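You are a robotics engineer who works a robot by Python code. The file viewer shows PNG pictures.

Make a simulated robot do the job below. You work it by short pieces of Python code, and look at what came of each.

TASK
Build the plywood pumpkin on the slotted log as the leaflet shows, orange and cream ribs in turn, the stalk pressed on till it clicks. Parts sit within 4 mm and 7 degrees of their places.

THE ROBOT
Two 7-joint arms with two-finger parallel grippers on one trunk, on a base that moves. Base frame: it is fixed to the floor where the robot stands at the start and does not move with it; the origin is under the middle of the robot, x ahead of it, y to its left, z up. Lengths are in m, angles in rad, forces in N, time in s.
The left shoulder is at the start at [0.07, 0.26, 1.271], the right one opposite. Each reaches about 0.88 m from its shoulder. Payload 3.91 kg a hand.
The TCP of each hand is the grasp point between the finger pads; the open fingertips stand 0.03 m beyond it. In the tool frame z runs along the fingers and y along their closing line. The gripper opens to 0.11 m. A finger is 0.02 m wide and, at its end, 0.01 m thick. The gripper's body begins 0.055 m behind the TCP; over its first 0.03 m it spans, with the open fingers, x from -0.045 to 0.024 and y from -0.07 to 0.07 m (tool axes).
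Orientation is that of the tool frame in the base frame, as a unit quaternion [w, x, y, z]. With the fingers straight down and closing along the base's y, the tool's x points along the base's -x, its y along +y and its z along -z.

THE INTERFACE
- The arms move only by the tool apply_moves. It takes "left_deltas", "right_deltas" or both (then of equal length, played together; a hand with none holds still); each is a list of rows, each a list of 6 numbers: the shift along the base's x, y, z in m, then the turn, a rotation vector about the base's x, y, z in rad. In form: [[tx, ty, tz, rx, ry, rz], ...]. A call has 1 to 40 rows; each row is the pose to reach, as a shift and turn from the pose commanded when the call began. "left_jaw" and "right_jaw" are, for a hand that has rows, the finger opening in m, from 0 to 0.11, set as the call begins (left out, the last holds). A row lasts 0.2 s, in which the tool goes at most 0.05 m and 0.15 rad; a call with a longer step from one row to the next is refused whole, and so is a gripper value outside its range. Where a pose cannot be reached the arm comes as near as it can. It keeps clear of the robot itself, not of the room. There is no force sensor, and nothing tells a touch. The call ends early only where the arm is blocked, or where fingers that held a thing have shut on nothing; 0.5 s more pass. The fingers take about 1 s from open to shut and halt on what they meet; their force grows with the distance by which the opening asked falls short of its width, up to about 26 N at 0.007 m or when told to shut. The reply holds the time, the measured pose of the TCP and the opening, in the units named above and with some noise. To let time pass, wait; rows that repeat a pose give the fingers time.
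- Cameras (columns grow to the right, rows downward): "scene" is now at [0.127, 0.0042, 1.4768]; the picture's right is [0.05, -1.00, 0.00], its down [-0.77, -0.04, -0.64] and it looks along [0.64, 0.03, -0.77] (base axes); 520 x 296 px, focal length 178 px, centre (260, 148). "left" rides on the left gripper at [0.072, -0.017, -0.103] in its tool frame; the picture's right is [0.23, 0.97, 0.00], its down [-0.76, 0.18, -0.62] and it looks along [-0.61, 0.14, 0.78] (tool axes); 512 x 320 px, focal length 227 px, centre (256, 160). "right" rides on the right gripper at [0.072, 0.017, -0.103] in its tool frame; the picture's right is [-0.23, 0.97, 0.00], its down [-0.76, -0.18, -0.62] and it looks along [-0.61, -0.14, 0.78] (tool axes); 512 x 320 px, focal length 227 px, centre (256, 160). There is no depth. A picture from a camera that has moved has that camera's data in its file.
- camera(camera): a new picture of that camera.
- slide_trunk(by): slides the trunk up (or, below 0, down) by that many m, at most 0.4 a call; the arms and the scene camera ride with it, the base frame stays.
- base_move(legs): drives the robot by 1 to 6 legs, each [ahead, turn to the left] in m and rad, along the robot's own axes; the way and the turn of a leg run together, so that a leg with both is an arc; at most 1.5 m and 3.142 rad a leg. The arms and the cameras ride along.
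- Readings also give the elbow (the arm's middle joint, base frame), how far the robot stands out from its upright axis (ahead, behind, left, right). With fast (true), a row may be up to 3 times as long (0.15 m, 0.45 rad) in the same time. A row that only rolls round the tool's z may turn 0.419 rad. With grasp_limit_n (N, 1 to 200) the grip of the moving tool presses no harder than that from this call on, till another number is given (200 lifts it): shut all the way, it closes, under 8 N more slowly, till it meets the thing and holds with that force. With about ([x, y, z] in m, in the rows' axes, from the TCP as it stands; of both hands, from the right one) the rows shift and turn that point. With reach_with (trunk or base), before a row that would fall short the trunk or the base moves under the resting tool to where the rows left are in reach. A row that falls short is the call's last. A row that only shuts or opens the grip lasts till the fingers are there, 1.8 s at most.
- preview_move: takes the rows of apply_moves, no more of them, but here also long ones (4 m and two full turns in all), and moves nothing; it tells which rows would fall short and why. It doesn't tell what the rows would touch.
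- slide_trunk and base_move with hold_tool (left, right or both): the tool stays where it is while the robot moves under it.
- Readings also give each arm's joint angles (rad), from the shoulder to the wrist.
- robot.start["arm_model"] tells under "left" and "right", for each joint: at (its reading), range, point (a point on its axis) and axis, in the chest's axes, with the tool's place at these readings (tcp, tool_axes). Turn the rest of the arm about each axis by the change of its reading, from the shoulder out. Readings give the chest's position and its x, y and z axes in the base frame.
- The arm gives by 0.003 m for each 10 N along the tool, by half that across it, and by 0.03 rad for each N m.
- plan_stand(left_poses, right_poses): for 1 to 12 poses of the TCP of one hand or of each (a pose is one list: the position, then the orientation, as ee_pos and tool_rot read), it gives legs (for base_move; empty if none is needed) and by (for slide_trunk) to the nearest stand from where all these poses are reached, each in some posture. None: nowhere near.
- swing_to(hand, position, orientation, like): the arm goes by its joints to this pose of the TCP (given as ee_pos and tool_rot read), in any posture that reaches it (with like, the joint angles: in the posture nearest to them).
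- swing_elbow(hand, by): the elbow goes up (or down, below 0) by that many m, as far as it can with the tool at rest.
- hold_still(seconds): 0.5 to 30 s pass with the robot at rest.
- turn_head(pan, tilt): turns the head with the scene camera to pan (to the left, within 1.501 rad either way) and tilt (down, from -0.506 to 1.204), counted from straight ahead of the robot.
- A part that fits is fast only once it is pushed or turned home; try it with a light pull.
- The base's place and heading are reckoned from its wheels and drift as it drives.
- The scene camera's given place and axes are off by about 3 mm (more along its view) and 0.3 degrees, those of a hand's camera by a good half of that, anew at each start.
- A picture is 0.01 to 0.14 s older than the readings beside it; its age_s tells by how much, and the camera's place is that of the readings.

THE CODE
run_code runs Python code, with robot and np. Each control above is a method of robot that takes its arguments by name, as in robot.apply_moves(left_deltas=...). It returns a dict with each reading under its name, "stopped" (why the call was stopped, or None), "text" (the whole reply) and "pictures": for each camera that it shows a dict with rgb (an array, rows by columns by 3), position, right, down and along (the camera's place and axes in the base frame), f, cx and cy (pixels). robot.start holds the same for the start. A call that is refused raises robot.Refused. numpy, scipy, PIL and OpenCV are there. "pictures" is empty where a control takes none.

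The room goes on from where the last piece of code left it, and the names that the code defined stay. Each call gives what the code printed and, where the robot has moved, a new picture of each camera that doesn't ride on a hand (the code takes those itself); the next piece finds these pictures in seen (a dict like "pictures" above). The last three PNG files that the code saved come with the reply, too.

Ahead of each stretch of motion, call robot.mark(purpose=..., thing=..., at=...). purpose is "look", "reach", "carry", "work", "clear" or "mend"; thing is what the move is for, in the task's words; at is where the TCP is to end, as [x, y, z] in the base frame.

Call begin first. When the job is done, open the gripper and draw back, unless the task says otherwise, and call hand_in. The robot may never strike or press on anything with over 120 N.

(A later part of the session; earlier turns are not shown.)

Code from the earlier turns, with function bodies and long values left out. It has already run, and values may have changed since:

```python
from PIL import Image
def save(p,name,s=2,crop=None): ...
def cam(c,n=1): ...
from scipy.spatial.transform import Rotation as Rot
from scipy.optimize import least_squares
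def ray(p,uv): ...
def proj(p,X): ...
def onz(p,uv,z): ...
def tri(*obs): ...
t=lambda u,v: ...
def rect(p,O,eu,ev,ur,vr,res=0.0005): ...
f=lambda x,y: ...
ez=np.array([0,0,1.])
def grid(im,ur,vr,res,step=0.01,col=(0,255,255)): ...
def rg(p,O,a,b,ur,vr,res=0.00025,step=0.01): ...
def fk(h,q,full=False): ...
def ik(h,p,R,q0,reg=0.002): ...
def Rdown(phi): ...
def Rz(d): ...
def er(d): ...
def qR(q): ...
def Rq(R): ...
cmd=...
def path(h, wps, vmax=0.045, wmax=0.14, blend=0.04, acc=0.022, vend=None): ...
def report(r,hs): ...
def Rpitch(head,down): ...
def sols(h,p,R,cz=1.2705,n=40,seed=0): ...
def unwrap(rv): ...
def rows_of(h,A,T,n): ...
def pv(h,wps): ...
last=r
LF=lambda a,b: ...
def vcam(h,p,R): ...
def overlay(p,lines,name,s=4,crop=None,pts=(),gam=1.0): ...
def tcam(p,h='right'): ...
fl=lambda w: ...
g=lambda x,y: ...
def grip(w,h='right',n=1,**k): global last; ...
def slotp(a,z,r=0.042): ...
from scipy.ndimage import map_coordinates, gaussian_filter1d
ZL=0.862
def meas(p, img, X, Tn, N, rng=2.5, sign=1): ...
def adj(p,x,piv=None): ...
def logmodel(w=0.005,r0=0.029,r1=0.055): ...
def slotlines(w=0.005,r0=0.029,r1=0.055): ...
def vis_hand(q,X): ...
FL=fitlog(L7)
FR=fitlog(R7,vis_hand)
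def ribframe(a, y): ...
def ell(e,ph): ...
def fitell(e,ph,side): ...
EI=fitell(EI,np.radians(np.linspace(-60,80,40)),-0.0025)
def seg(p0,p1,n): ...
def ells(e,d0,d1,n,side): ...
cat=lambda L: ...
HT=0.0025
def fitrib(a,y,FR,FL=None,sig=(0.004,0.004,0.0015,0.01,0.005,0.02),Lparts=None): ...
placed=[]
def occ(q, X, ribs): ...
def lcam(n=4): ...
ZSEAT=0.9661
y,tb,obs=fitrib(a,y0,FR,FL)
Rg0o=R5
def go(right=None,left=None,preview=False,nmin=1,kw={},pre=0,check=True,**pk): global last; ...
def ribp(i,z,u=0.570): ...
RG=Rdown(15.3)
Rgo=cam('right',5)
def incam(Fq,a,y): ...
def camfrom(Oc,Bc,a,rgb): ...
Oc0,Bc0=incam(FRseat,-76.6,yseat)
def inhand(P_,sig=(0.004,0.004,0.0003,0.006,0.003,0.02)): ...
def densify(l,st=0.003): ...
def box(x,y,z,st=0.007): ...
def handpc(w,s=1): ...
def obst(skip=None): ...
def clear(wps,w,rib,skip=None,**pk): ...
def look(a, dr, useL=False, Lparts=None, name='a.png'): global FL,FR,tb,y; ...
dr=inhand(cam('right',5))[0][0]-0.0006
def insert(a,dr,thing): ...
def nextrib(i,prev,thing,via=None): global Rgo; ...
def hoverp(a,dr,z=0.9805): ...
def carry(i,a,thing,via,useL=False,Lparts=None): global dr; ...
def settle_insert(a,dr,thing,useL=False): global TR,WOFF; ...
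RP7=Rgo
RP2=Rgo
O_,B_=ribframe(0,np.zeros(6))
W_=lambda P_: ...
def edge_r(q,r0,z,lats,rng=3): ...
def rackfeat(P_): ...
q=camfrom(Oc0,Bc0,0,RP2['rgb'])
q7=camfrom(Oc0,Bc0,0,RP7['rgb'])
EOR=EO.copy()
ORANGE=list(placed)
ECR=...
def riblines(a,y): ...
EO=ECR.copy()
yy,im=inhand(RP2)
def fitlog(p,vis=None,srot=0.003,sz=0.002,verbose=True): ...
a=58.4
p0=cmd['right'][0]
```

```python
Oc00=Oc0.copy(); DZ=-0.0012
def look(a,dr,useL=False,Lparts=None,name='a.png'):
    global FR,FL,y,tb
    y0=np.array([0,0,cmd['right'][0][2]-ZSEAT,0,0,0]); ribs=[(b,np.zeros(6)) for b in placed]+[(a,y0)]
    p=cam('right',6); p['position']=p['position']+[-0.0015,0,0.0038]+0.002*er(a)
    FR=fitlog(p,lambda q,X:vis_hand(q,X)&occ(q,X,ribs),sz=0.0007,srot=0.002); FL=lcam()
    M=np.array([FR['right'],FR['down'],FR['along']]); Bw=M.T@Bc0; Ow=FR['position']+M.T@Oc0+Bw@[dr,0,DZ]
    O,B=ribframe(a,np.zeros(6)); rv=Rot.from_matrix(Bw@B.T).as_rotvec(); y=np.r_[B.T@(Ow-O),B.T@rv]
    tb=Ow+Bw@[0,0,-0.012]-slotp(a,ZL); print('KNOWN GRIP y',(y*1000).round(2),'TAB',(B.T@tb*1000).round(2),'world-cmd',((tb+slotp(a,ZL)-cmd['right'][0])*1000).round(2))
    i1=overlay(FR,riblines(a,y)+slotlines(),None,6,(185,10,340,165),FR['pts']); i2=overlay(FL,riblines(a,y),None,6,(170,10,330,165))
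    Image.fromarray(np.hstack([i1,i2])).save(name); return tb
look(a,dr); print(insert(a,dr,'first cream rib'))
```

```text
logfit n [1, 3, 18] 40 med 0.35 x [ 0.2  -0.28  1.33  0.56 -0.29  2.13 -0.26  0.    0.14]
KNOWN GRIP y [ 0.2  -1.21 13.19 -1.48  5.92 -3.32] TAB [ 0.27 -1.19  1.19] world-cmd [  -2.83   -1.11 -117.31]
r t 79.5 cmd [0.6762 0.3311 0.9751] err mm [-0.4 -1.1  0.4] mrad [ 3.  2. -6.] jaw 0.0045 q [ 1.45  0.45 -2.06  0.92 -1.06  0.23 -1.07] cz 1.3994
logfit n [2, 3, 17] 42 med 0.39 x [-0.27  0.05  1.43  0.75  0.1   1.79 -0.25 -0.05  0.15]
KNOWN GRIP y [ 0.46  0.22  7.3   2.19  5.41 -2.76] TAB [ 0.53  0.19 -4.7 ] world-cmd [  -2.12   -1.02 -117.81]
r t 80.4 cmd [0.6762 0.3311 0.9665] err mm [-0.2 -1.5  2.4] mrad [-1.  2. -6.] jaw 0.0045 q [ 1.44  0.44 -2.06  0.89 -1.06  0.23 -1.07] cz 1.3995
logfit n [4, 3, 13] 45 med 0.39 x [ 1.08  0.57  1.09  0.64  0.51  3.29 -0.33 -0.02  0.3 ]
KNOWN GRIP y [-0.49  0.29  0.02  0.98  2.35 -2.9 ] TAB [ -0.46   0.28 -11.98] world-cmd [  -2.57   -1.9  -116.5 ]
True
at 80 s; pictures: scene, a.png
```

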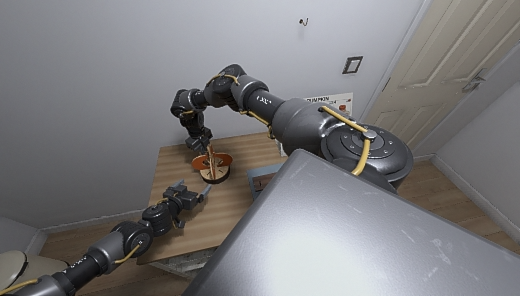

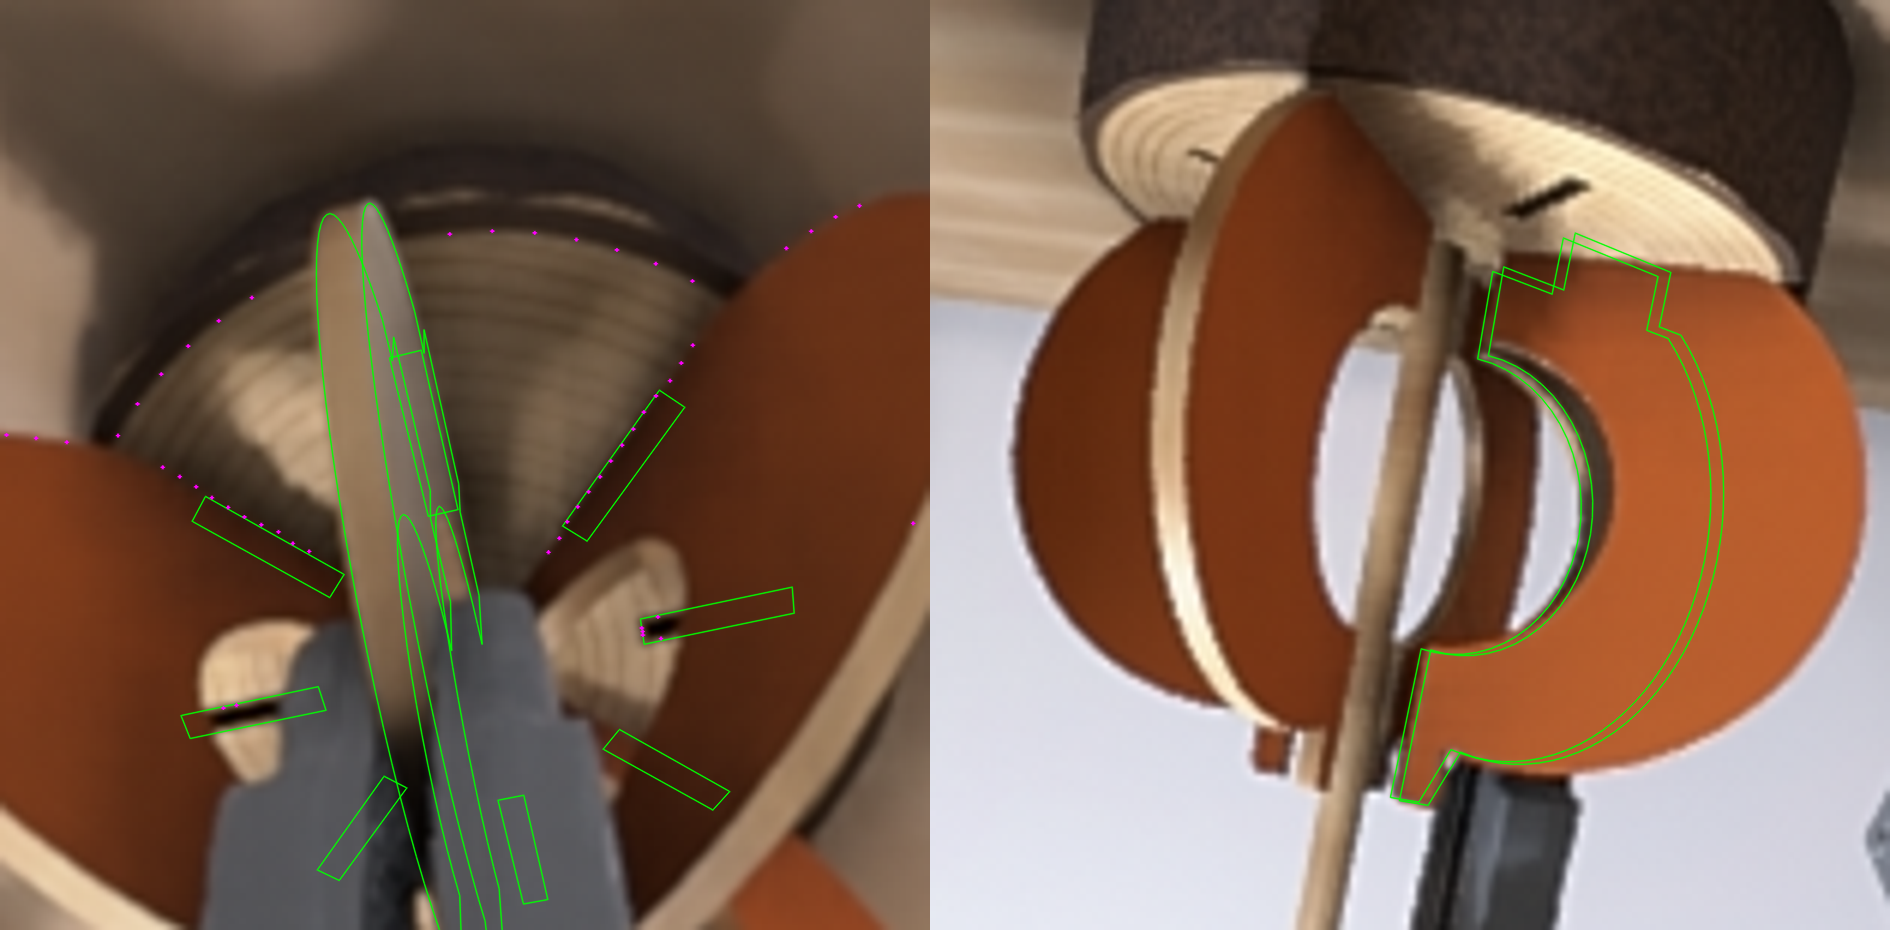

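```python
def nextrib(i,prev,thing,via=None,w=0.017):
    global Rgo
    p0=cmd['right'][0]
    wp=[(p0+0.08*ez,None)]+(via or [])+[(ribp(i,1.035),RG),(ribp(i,0.9495),None)]
    d=clear(wp,w,False,blend=0.05,vend=0.012)
    assert d[1:].min()>0.0048 and d[6:-5].min()>0.012
    r=go(right=wp,blend=0.05,vend=0.012,preview=True); assert 'short' not in r['text']
    robot.mark(purpose='clear',thing=prev,at=p0.tolist())
    grip(w)
    robot.mark(purpose='reach',thing=thing,at=ribp(i,0.9495).tolist())
    go(right=wp,blend=0.05,vend=0.012)
    Rgo=cam('right',5); yy,im=inhand(Rgo)
    i2=overlay(lcam(),[],None,6,(170,10,350,170))
    Image.fromarray(np.hstack([im,i2])).save('b.png'); return yy
placed.append(a)
yy=nextrib(4,'first cream rib','second cream rib',[(slotp(0,1.065,0.06),Rdown(50)),(ribp(1,1.04,0.62),Rdown(25))]); RP4=Rgo; save(Rgo,'a.png',3); print(rackfeat(Rgo))
```

```text
rows 17.7 clear mm [5, 7, 7, 15, 21, 31, 33, 32, 32, 35, 38, 40, 44, 50, 56, 65, 68, 70, 73, 78, 85, 92, 101, 110, 120, 130, 141, 153, 164, 176, 172, 159, 147, 134, 121, 109, 97, 85, 74, 64, 56, 50, 47, 41, 33, 22, 14, 8, 9, 8]
18 rows: every row is in reach
r t 81.8 cmd [0.6762 0.3311 0.9665] err mm [ 0.2 -1.4  1.1] mrad [ 1. -2. -6.] jaw 0.0166 q [ 1.44  0.44 -2.06  0.89 -1.05  0.23 -1.08] cz 1.3994
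r t 85.7 cmd [ 0.6387 -0.1701  0.9495] err mm [ 0.3 -1.8 -0.4] mrad [ 2.  2. -4.] jaw 0.0166 q [ 1.41  1.71 -2.24  1.87 -0.76 -0.2  -0.8 ] cz 1.401
rib y [ 0.7   0.26 -0.01 -3.99 -0.12  4.87] [ 0.28 -0.04] med 0.26 n [63] TAB r,lat,z [  0.7    0.31 -12.01]
[ 47.5856 -26.865  -28.0919]
at 86 s; pictures: scene, b.png, a.png
```

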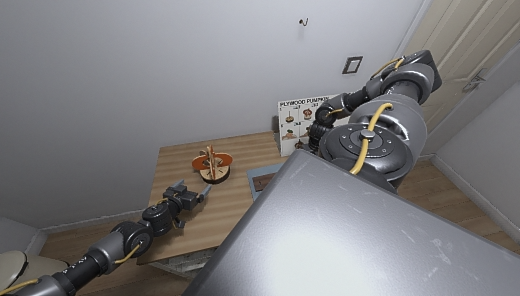

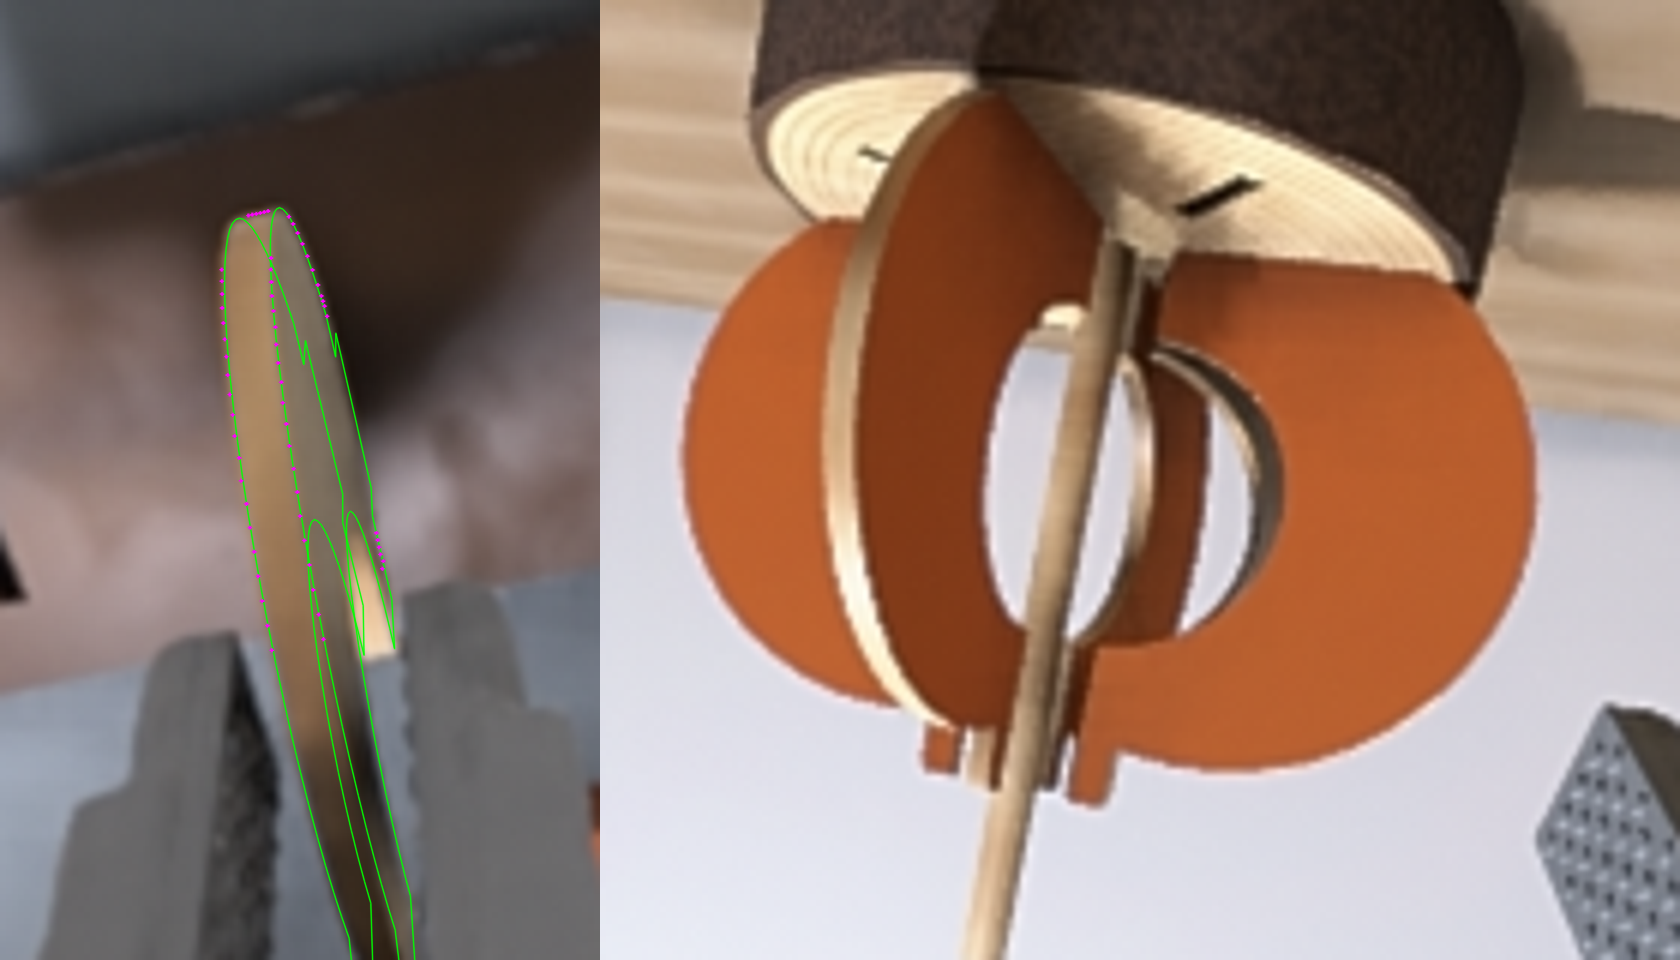

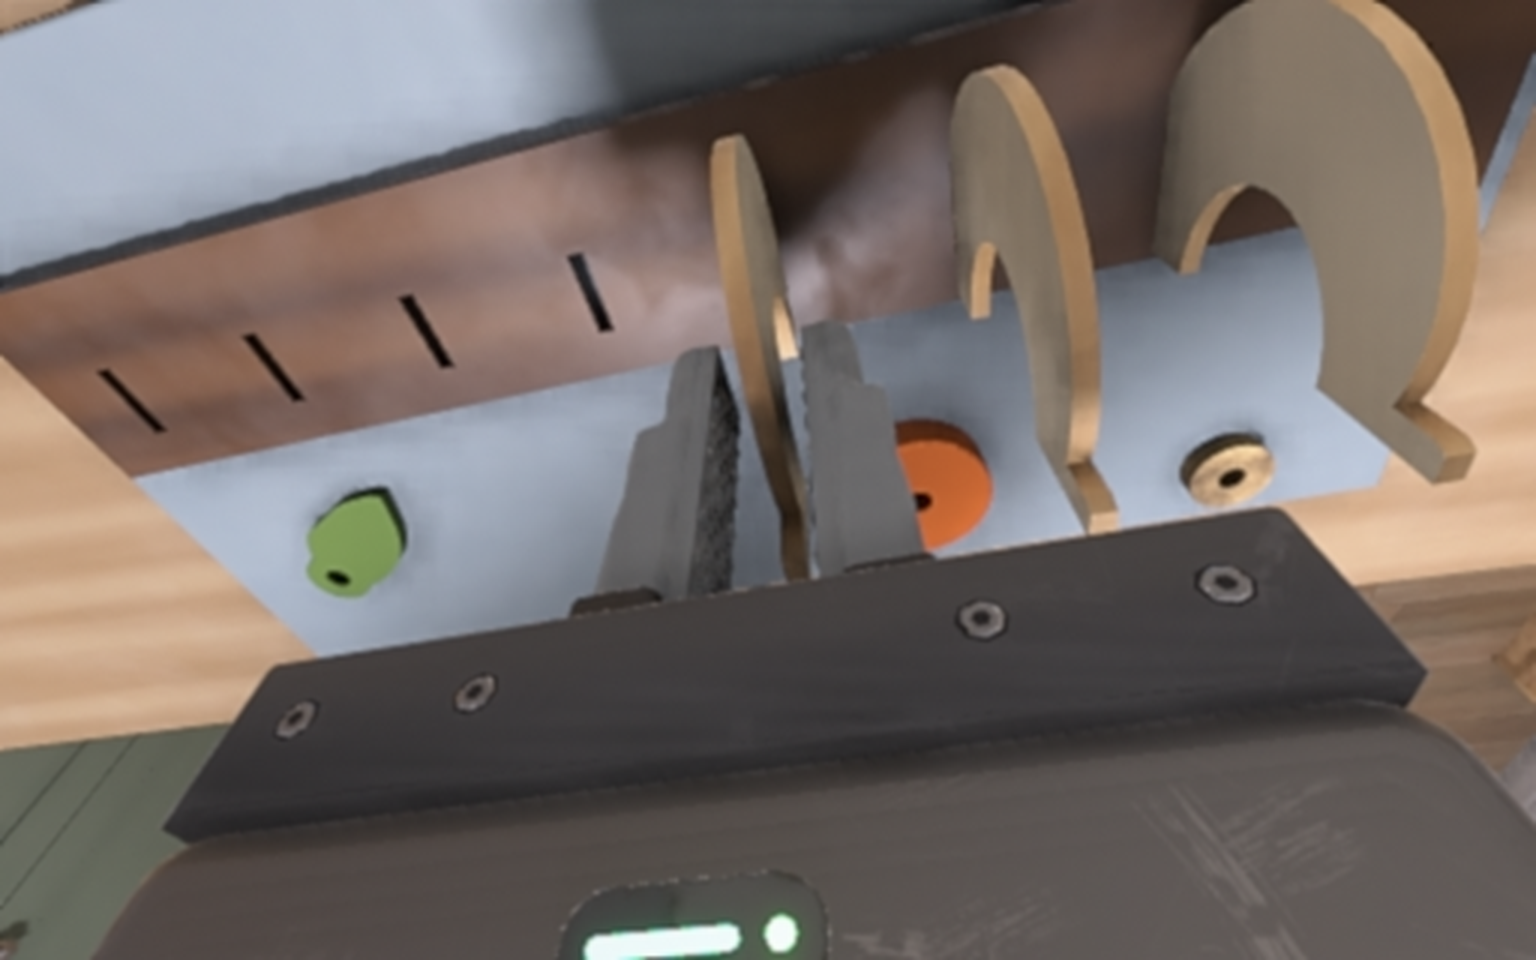

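```python
a=148.4; p0=cmd['right'][0]
robot.mark(purpose='reach',thing='second cream rib',at=p0.tolist()); grip(0.0); DZ=-0.6*(last['right_ee_pos'][2]-p0[2])
carry(4,a,'second cream rib',[(p0+0.055*ez,None),(ribp(1,1.06,0.61),Rdown(60)),(slotp(-100,1.11,0.115),Rdown(115)),(slotp(190,1.12,0.065),Rdown(140)),(slotp(152,1.105,0.07),Rdown(a)),(hoverp(a,-0.008,1.015),Rdown(a))])
```

```text
r t 86.7 cmd [ 0.6387 -0.1701  0.9495] err mm [-0.3 -0.9  0.3] mrad [-0.  2. -4.] jaw 0.0046 q [ 1.41  1.71 -2.24  1.87 -0.76 -0.2  -0.8 ] cz 1.401
rib y [ 1.1   0.33 -0.01 -3.35 -0.03  0.34] [0.19 0.03] med 0.19 n [63] TAB r,lat,z [  1.1    0.37 -12.01]
rows 24.7 clear mm [41, 43, 48, 55, 66, 80, 94, 109, 121, 133, 144, 150, 156, 163, 169, 170, 158, 148, 139, 130, 122, 115, 109, 102, 97, 92, 88, 84, 81, 78, 74, 69, 66, 64, 64, 62, 53, 45, 41, 39, 35, 33, 29, 25, 23, 21, 20, 22, 13, 9]
r t 92.2 cmd [0.6163 0.3179 0.9805] err mm [-0.  -0.1  0.2] mrad [-1. -4. -2.] jaw 0.0046 q [ 1.52  0.51 -2.1   1.28 -1.02  0.1  -2.38] cz 1.4011
logfit n [1, 0, 14] 39 med 0.54 x [-0.78 -0.72  1.34  0.84  0.08  2.97 -0.39  0.   -0.22]
KNOWN GRIP y [ 0.35 -0.47 13.79 -0.67 -1.42  0.15] TAB [ 0.34 -0.46  1.79] world-cmd [  -1.04   -2.17 -116.71]
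at 92 s; pictures: scene, a.png
```

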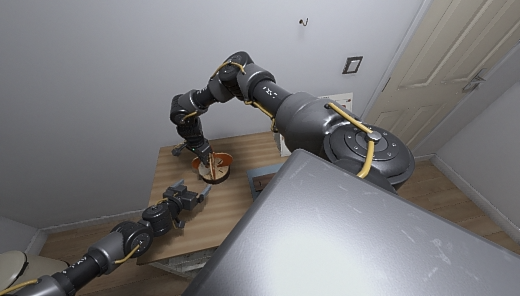

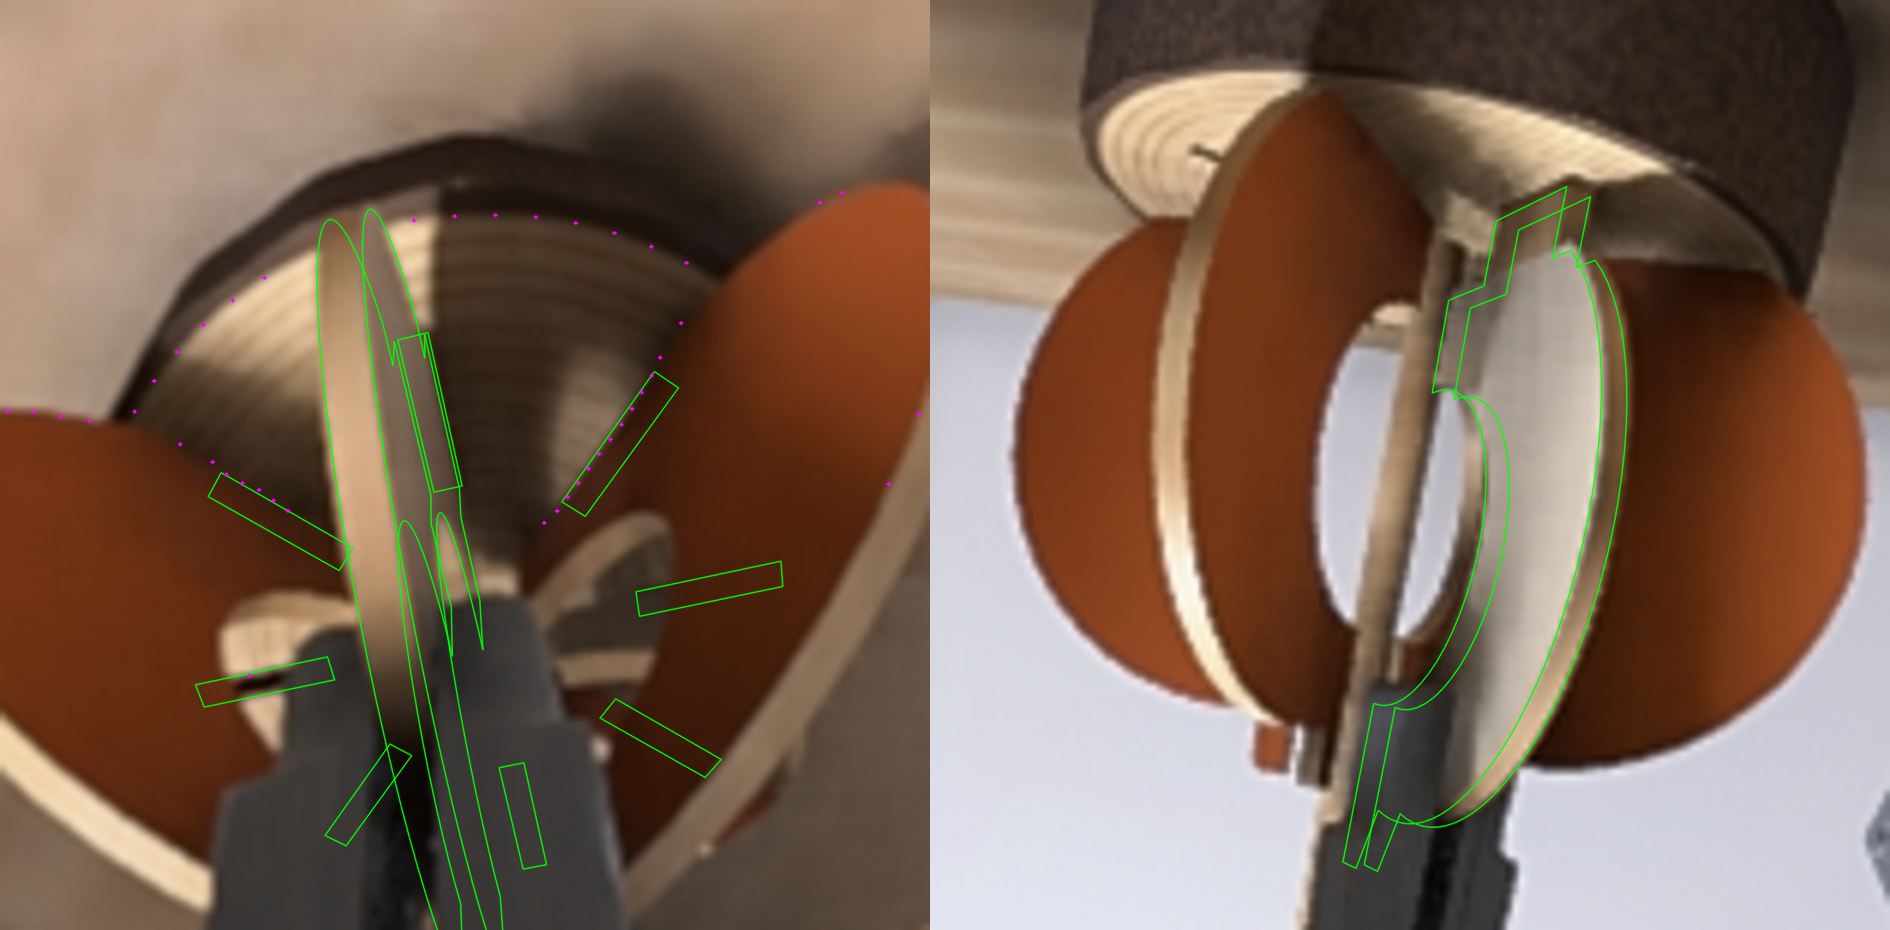

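```python
ok=settle_insert(a,dr,'second cream rib'); print(ok)
if ok:
    placed.append(a)
    yy=nextrib(5,'second cream rib','third cream rib',[(slotp(220,1.065,0.06),Rdown(125)),(ribp(1,1.04,0.61),Rdown(65))]); RP5=Rgo; save(Rgo,'c.png',3); print(rackfeat(Rgo))
```

```text
r t 93.3 cmd [0.6167 0.3181 0.9745] err mm [-1.4 -0.9  0.8] mrad [-1. -2. -3.] jaw 0.0046 q [ 1.5   0.5  -2.1   1.26 -1.01  0.1  -2.38] cz 1.4011
logfit n [0, 0, 13] 41 med 0.41 x [-0.81  0.86  0.43  0.54  0.04  2.1  -0.37  0.   -0.21]
KNOWN GRIP y [ 0.5  -0.55  7.93  0.81 -0.69 -0.15] TAB [ 0.49 -0.56 -4.07] world-cmd [  -1.6    -2.33 -116.58]
r t 94.3 cmd [0.6167 0.3181 0.9653] err mm [-0.3 -0.8  2.2] mrad [-1. -2. -2.] jaw 0.0046 q [ 1.49  0.49 -2.11  1.25 -1.    0.1  -2.39] cz 1.4012
logfit n [1, 0, 13] 43 med 0.51 x [-0.06  0.06  0.58  0.85 -0.14  1.47 -0.39  0.   -0.17]
KNOWN GRIP y [ 0.67 -0.44  0.54 -0.19 -0.55 -0.38] TAB [  0.66  -0.44 -11.46] world-cmd [  -1.68   -2.13 -114.73]
offsets [-0.0018 -0.0014 -0.0016]
True
rows 22.5 clear mm [3, 6, 9, 18, 31, 30, 26, 22, 22, 27, 34, 42, 48, 55, 65, 76, 82, 86, 91, 97, 104, 112, 121, 131, 141, 152, 164, 174, 184, 194, 197, 193, 190, 175, 160, 145, 130, 116, 101, 87, 74, 62, 53, 48, 44, 35, 21, 13, 9, 8]
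23 rows: every row is in reach
r t 95.1 cmd [0.6167 0.3181 0.9653] err mm [-0.2  0.2  1.9] mrad [-1. -2. -2.] jaw 0.0167 q [ 1.48  0.49 -2.11  1.24 -1.    0.1  -2.39] cz 1.4011
r t 100.2 cmd [ 0.6547 -0.2279  0.9495] err mm [-0.3 -1.2  0.4] mrad [ 0.  0. -2.] jaw 0.0167 q [ 1.62  1.86 -2.35  1.75 -0.85 -0.13 -1.02] cz 1.399
rib y [  0.26  -1.06  -0.03   5.33  -0.13 -13.3 ] [ 0.19 -0.15] med 0.43 n [65] TAB r,lat,z [  0.25  -1.12 -12.03]
[ 45.0021 -27.0481 -28.631 ]
at 100 s; pictures: scene, a.png, b.png, c.png
```

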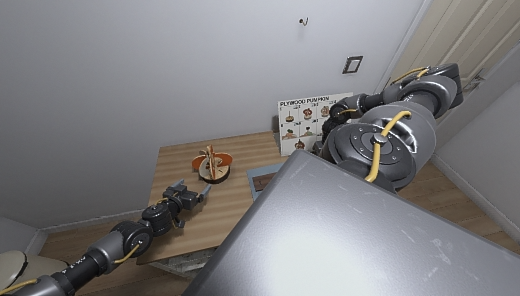

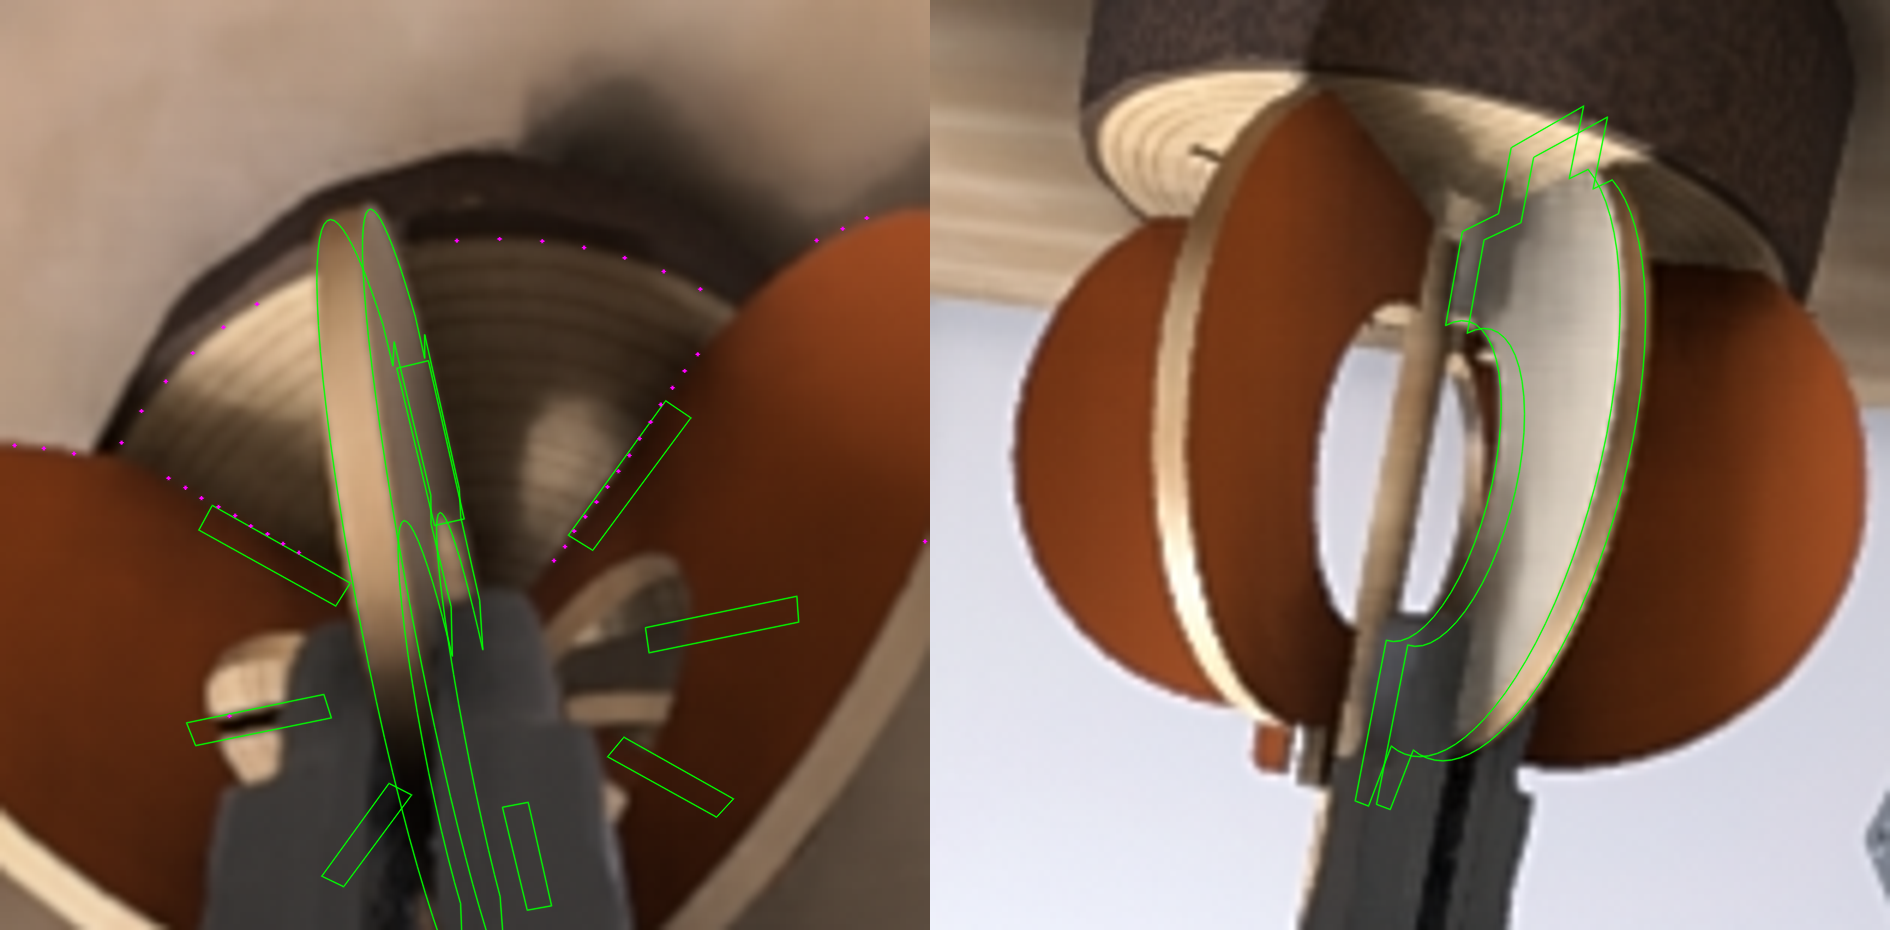

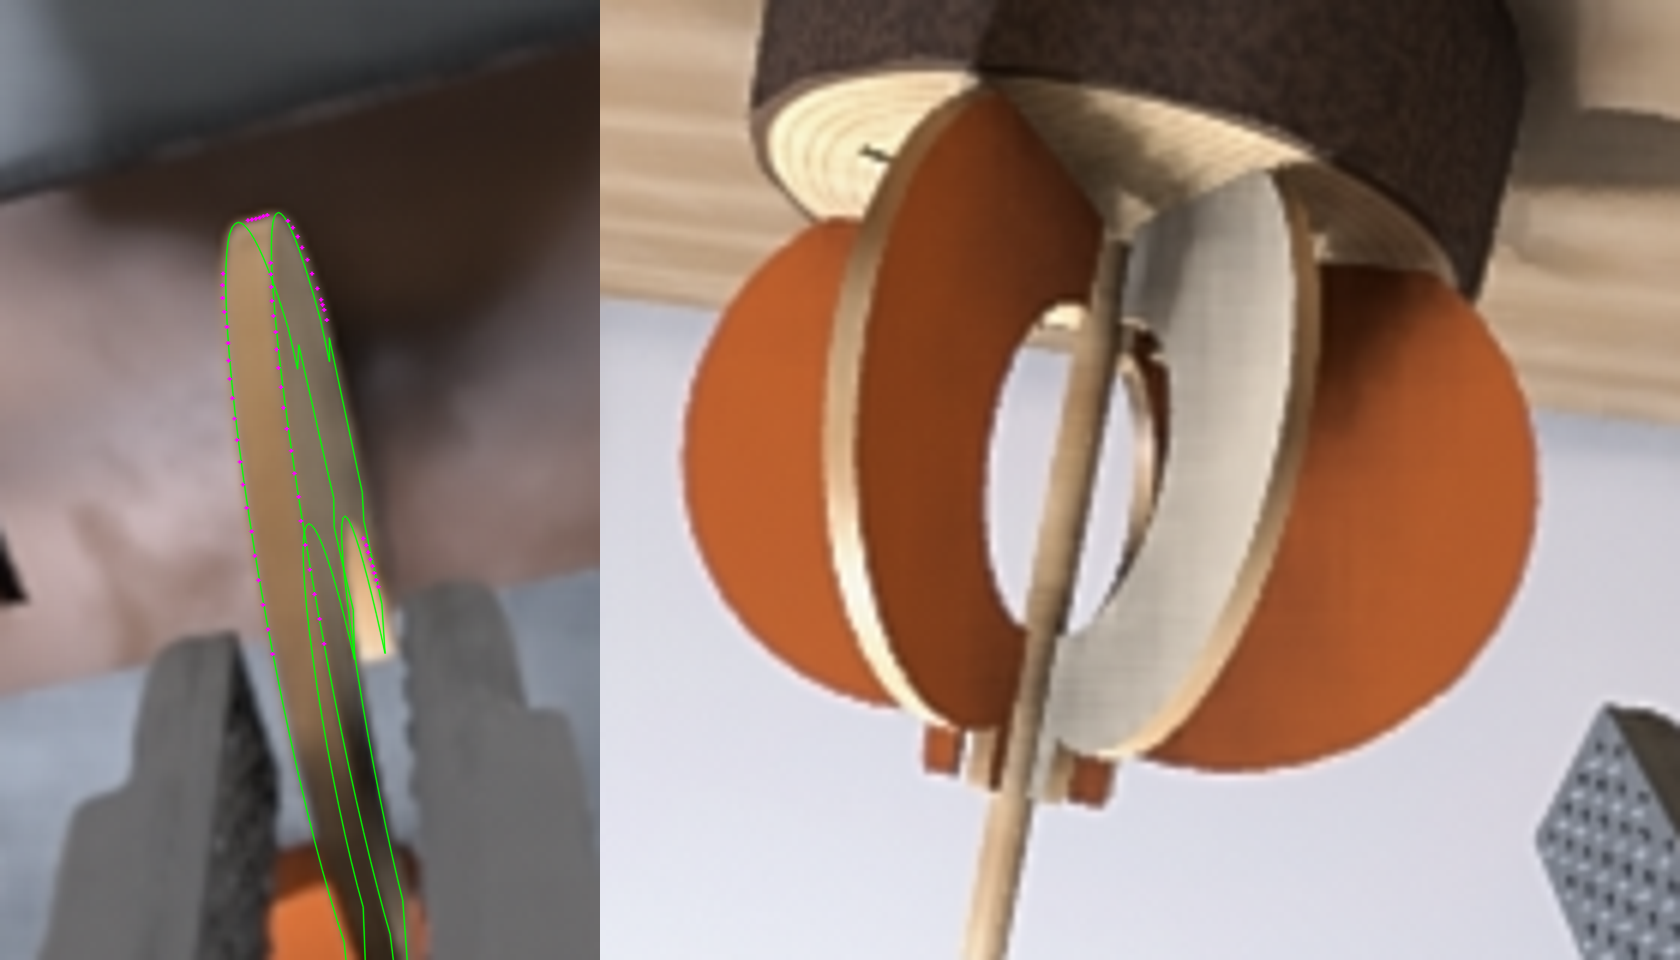

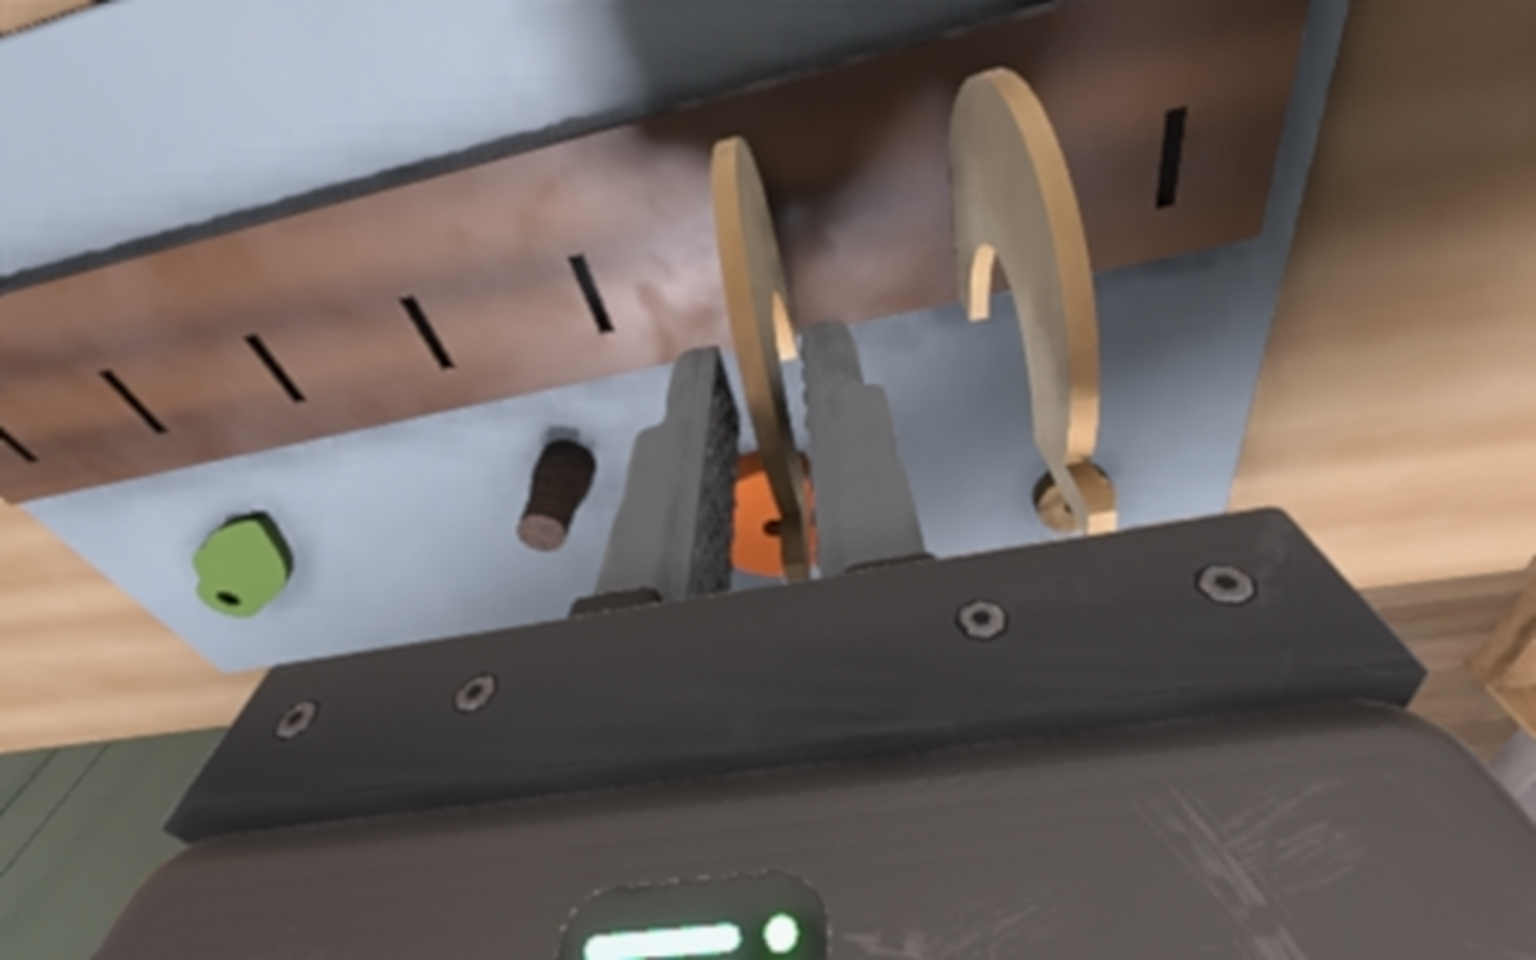

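```python
a=-31.6; p0=cmd['right'][0]
robot.mark(purpose='reach',thing='third cream rib',at=p0.tolist()); grip(0.0); DZ=-0.6*(last['right_ee_pos'][2]-p0[2])
carry(5,a,'third cream rib',[(p0+0.06*ez,None),(slotp(-38,1.02,0.125),Rdown(a)),(hoverp(a,-0.012,1.005),Rdown(a))])
```

```text
r t 101.1 cmd [ 0.6547 -0.2279  0.9495] err mm [1.3 0.4 1.5] mrad [ 0.  0. -2.] jaw 0.0045 q [ 1.62  1.85 -2.35  1.75 -0.85 -0.14 -1.02] cz 1.399
rib y [ -0.38  -0.55  -0.02   3.47  -0.11 -16.09] [ 0.21 -0.14] med 0.42 n [65] TAB r,lat,z [ -0.39  -0.59 -12.02]
rows 17.7 clear mm [41, 42, 44, 48, 52, 58, 67, 78, 89, 100, 111, 107, 103, 99, 95, 91, 88, 84, 80, 76, 73, 72, 73, 75, 79, 84, 90, 97, 104, 112, 113, 101, 89, 78, 67, 58, 50, 45, 43, 46, 49, 51, 50, 46, 40, 35, 31, 22, 15, 11]
r t 105.0 cmd [0.6913 0.272  0.9805] err mm [ 1.9 -1.2  1.6] mrad [-3. -3. -2.] jaw 0.0045 q [ 1.44  0.64 -1.96  1.12 -1.11  0.1   0.48] cz 1.4016
logfit n [2, 3, 17] 43 med 0.36 x [-0.01 -0.42  0.3  -0.38 -0.48  2.93 -0.42  0.14  0.16]
KNOWN GRIP y [ 1.54 -0.48 12.44  0.17  5.26  1.59] TAB [ 1.6  -0.48  0.44] world-cmd [  -2.32   -0.46 -118.06]
at 105 s; pictures: scene, a.png
```

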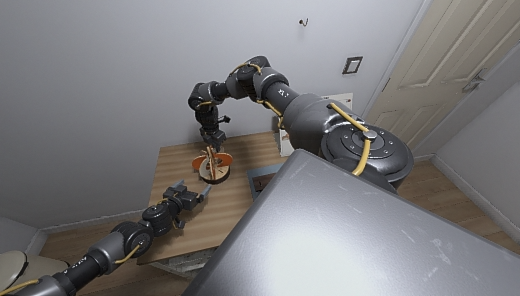

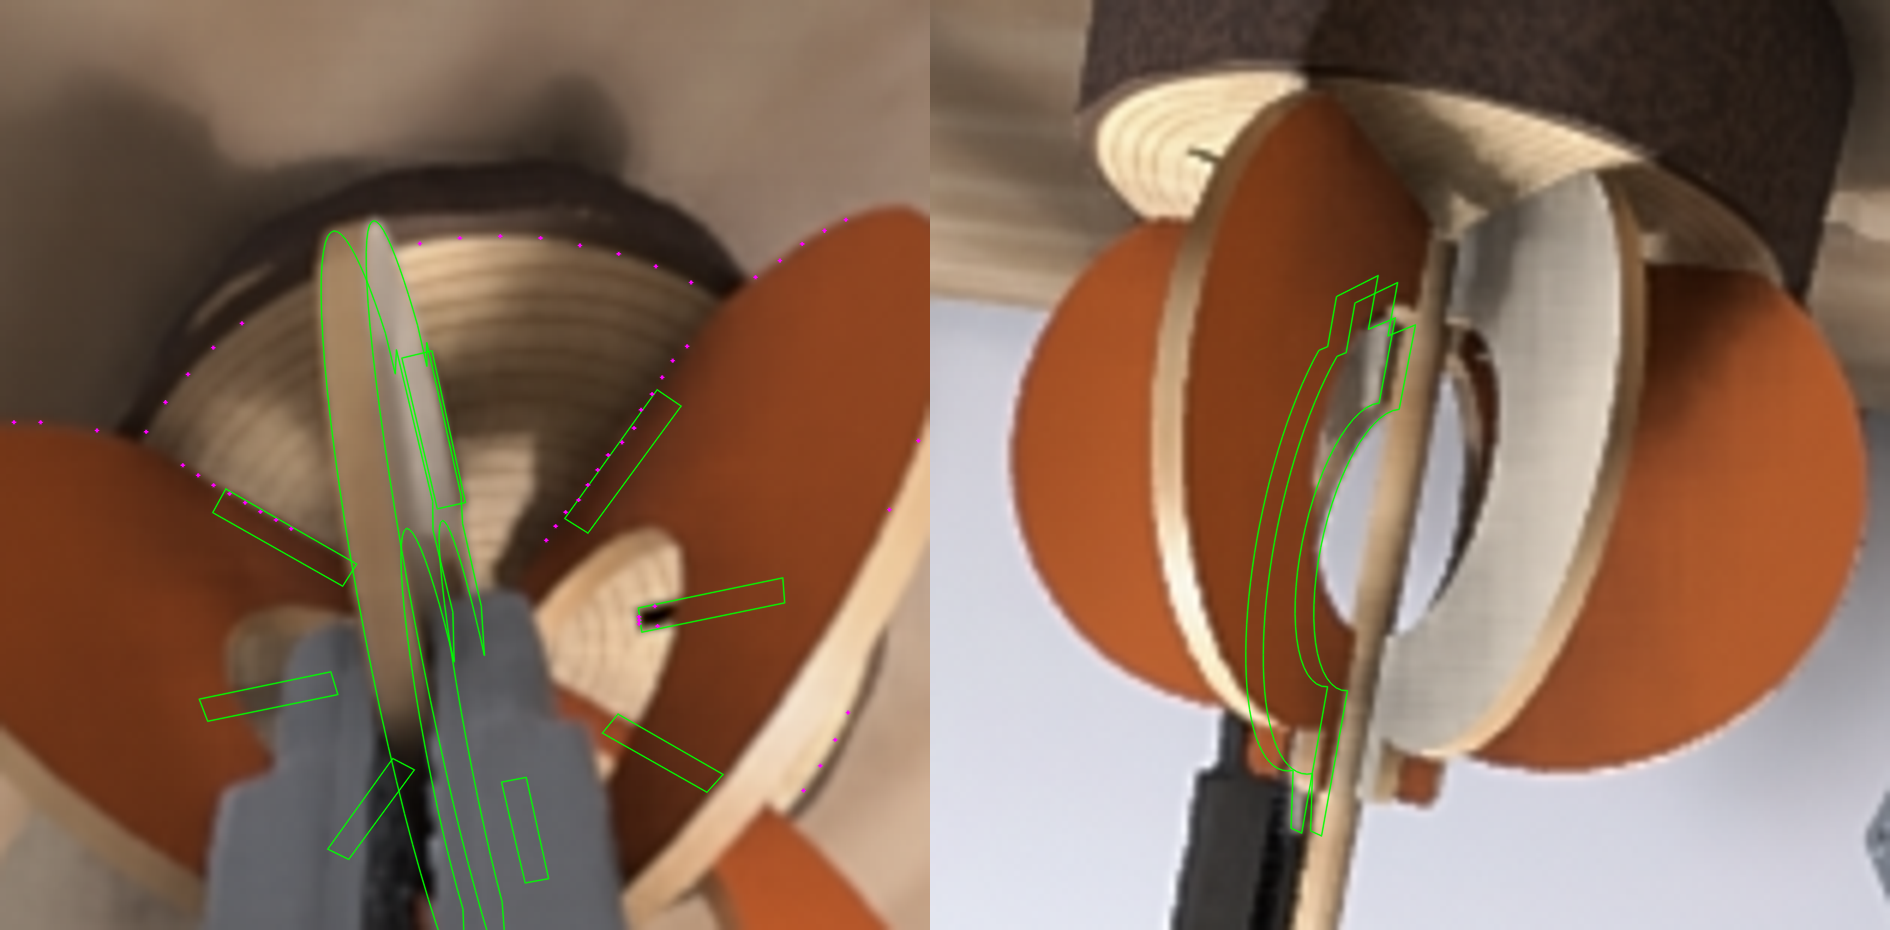

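```python
tb[:2]*=1.15
ok=insert(a,dr,'third cream rib'); print(ok)
if ok:
    placed.append(a)
    yy=nextrib(6,'third cream rib','fourth cream rib',[(ribp(2,1.04,0.61),Rdown(0))]); RP6=Rgo; save(Rgo,'c.png',3); print(rackfeat(Rgo))
```

```text
r t 105.9 cmd [0.69   0.2723 0.9759] err mm [ 2.2 -1.4  1. ] mrad [-2. -1. -2.] jaw 0.0045 q [ 1.44  0.63 -1.96  1.11 -1.1   0.1   0.47] cz 1.4016
logfit n [2, 3, 15] 45 med 0.3 x [-0.88 -0.1   1.27 -0.2  -0.74  3.63 -0.39  0.06  0.28]
KNOWN GRIP y [ 0.26 -0.08  8.27  0.13  4.61  3.  ] TAB [ 0.32 -0.08 -3.73] world-cmd [  -2.32   -0.47 -117.58]
r t 106.7 cmd [0.69   0.2723 0.9663] err mm [ 1.  -0.3  2.1] mrad [-5. -5.  0.] jaw 0.0045 q [ 1.42  0.62 -1.96  1.09 -1.09  0.1   0.47] cz 1.4017
logfit n [3, 3, 13] 45 med 0.27 x [ 0.09 -0.49  0.04 -0.07 -0.04  4.38 -0.4   0.15  0.29]
KNOWN GRIP y [-0.76 -0.55 -0.45 -0.5   6.09  3.48] TAB [ -0.69  -0.54 -12.45] world-cmd [  -2.94    0.45 -116.73]
True
rows 18.5 clear mm [4, 7, 7, 15, 23, 33, 39, 43, 49, 54, 56, 60, 65, 72, 81, 91, 101, 113, 125, 137, 150, 163, 169, 169, 169, 170, 171, 172, 173, 174, 174, 173, 159, 145, 132, 117, 104, 91, 78, 67, 58, 50, 47, 43, 35, 24, 15, 9, 8, 8]
19 rows: every row is in reach
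r t 107.8 cmd [0.69   0.2723 0.9663] err mm [ 1.3 -0.3  1.1] mrad [-5.  4.  0.] jaw 0.0165 q [ 1.41  0.62 -1.96  1.08 -1.09  0.11  0.46] cz 1.4016
r t 112.2 cmd [ 0.6708 -0.2857  0.9495] err mm [-0.1 -1.2 -0.6] mrad [ 0. -2. -4.] jaw 0.0165 q [ 1.66  1.94 -2.35  1.6  -0.88 -0.05 -1.21] cz 1.3994
rib y [ 1.16 -0.7  -0.03  6.53 -0.15 -9.5 ] [ 0.26 -0.09] med 0.39 n [65] TAB r,lat,z [  1.16  -0.78 -12.03]
[ 46.0395 -26.6468 -27.7658]
at 112 s; pictures: scene, a.png, b.png, c.png
```

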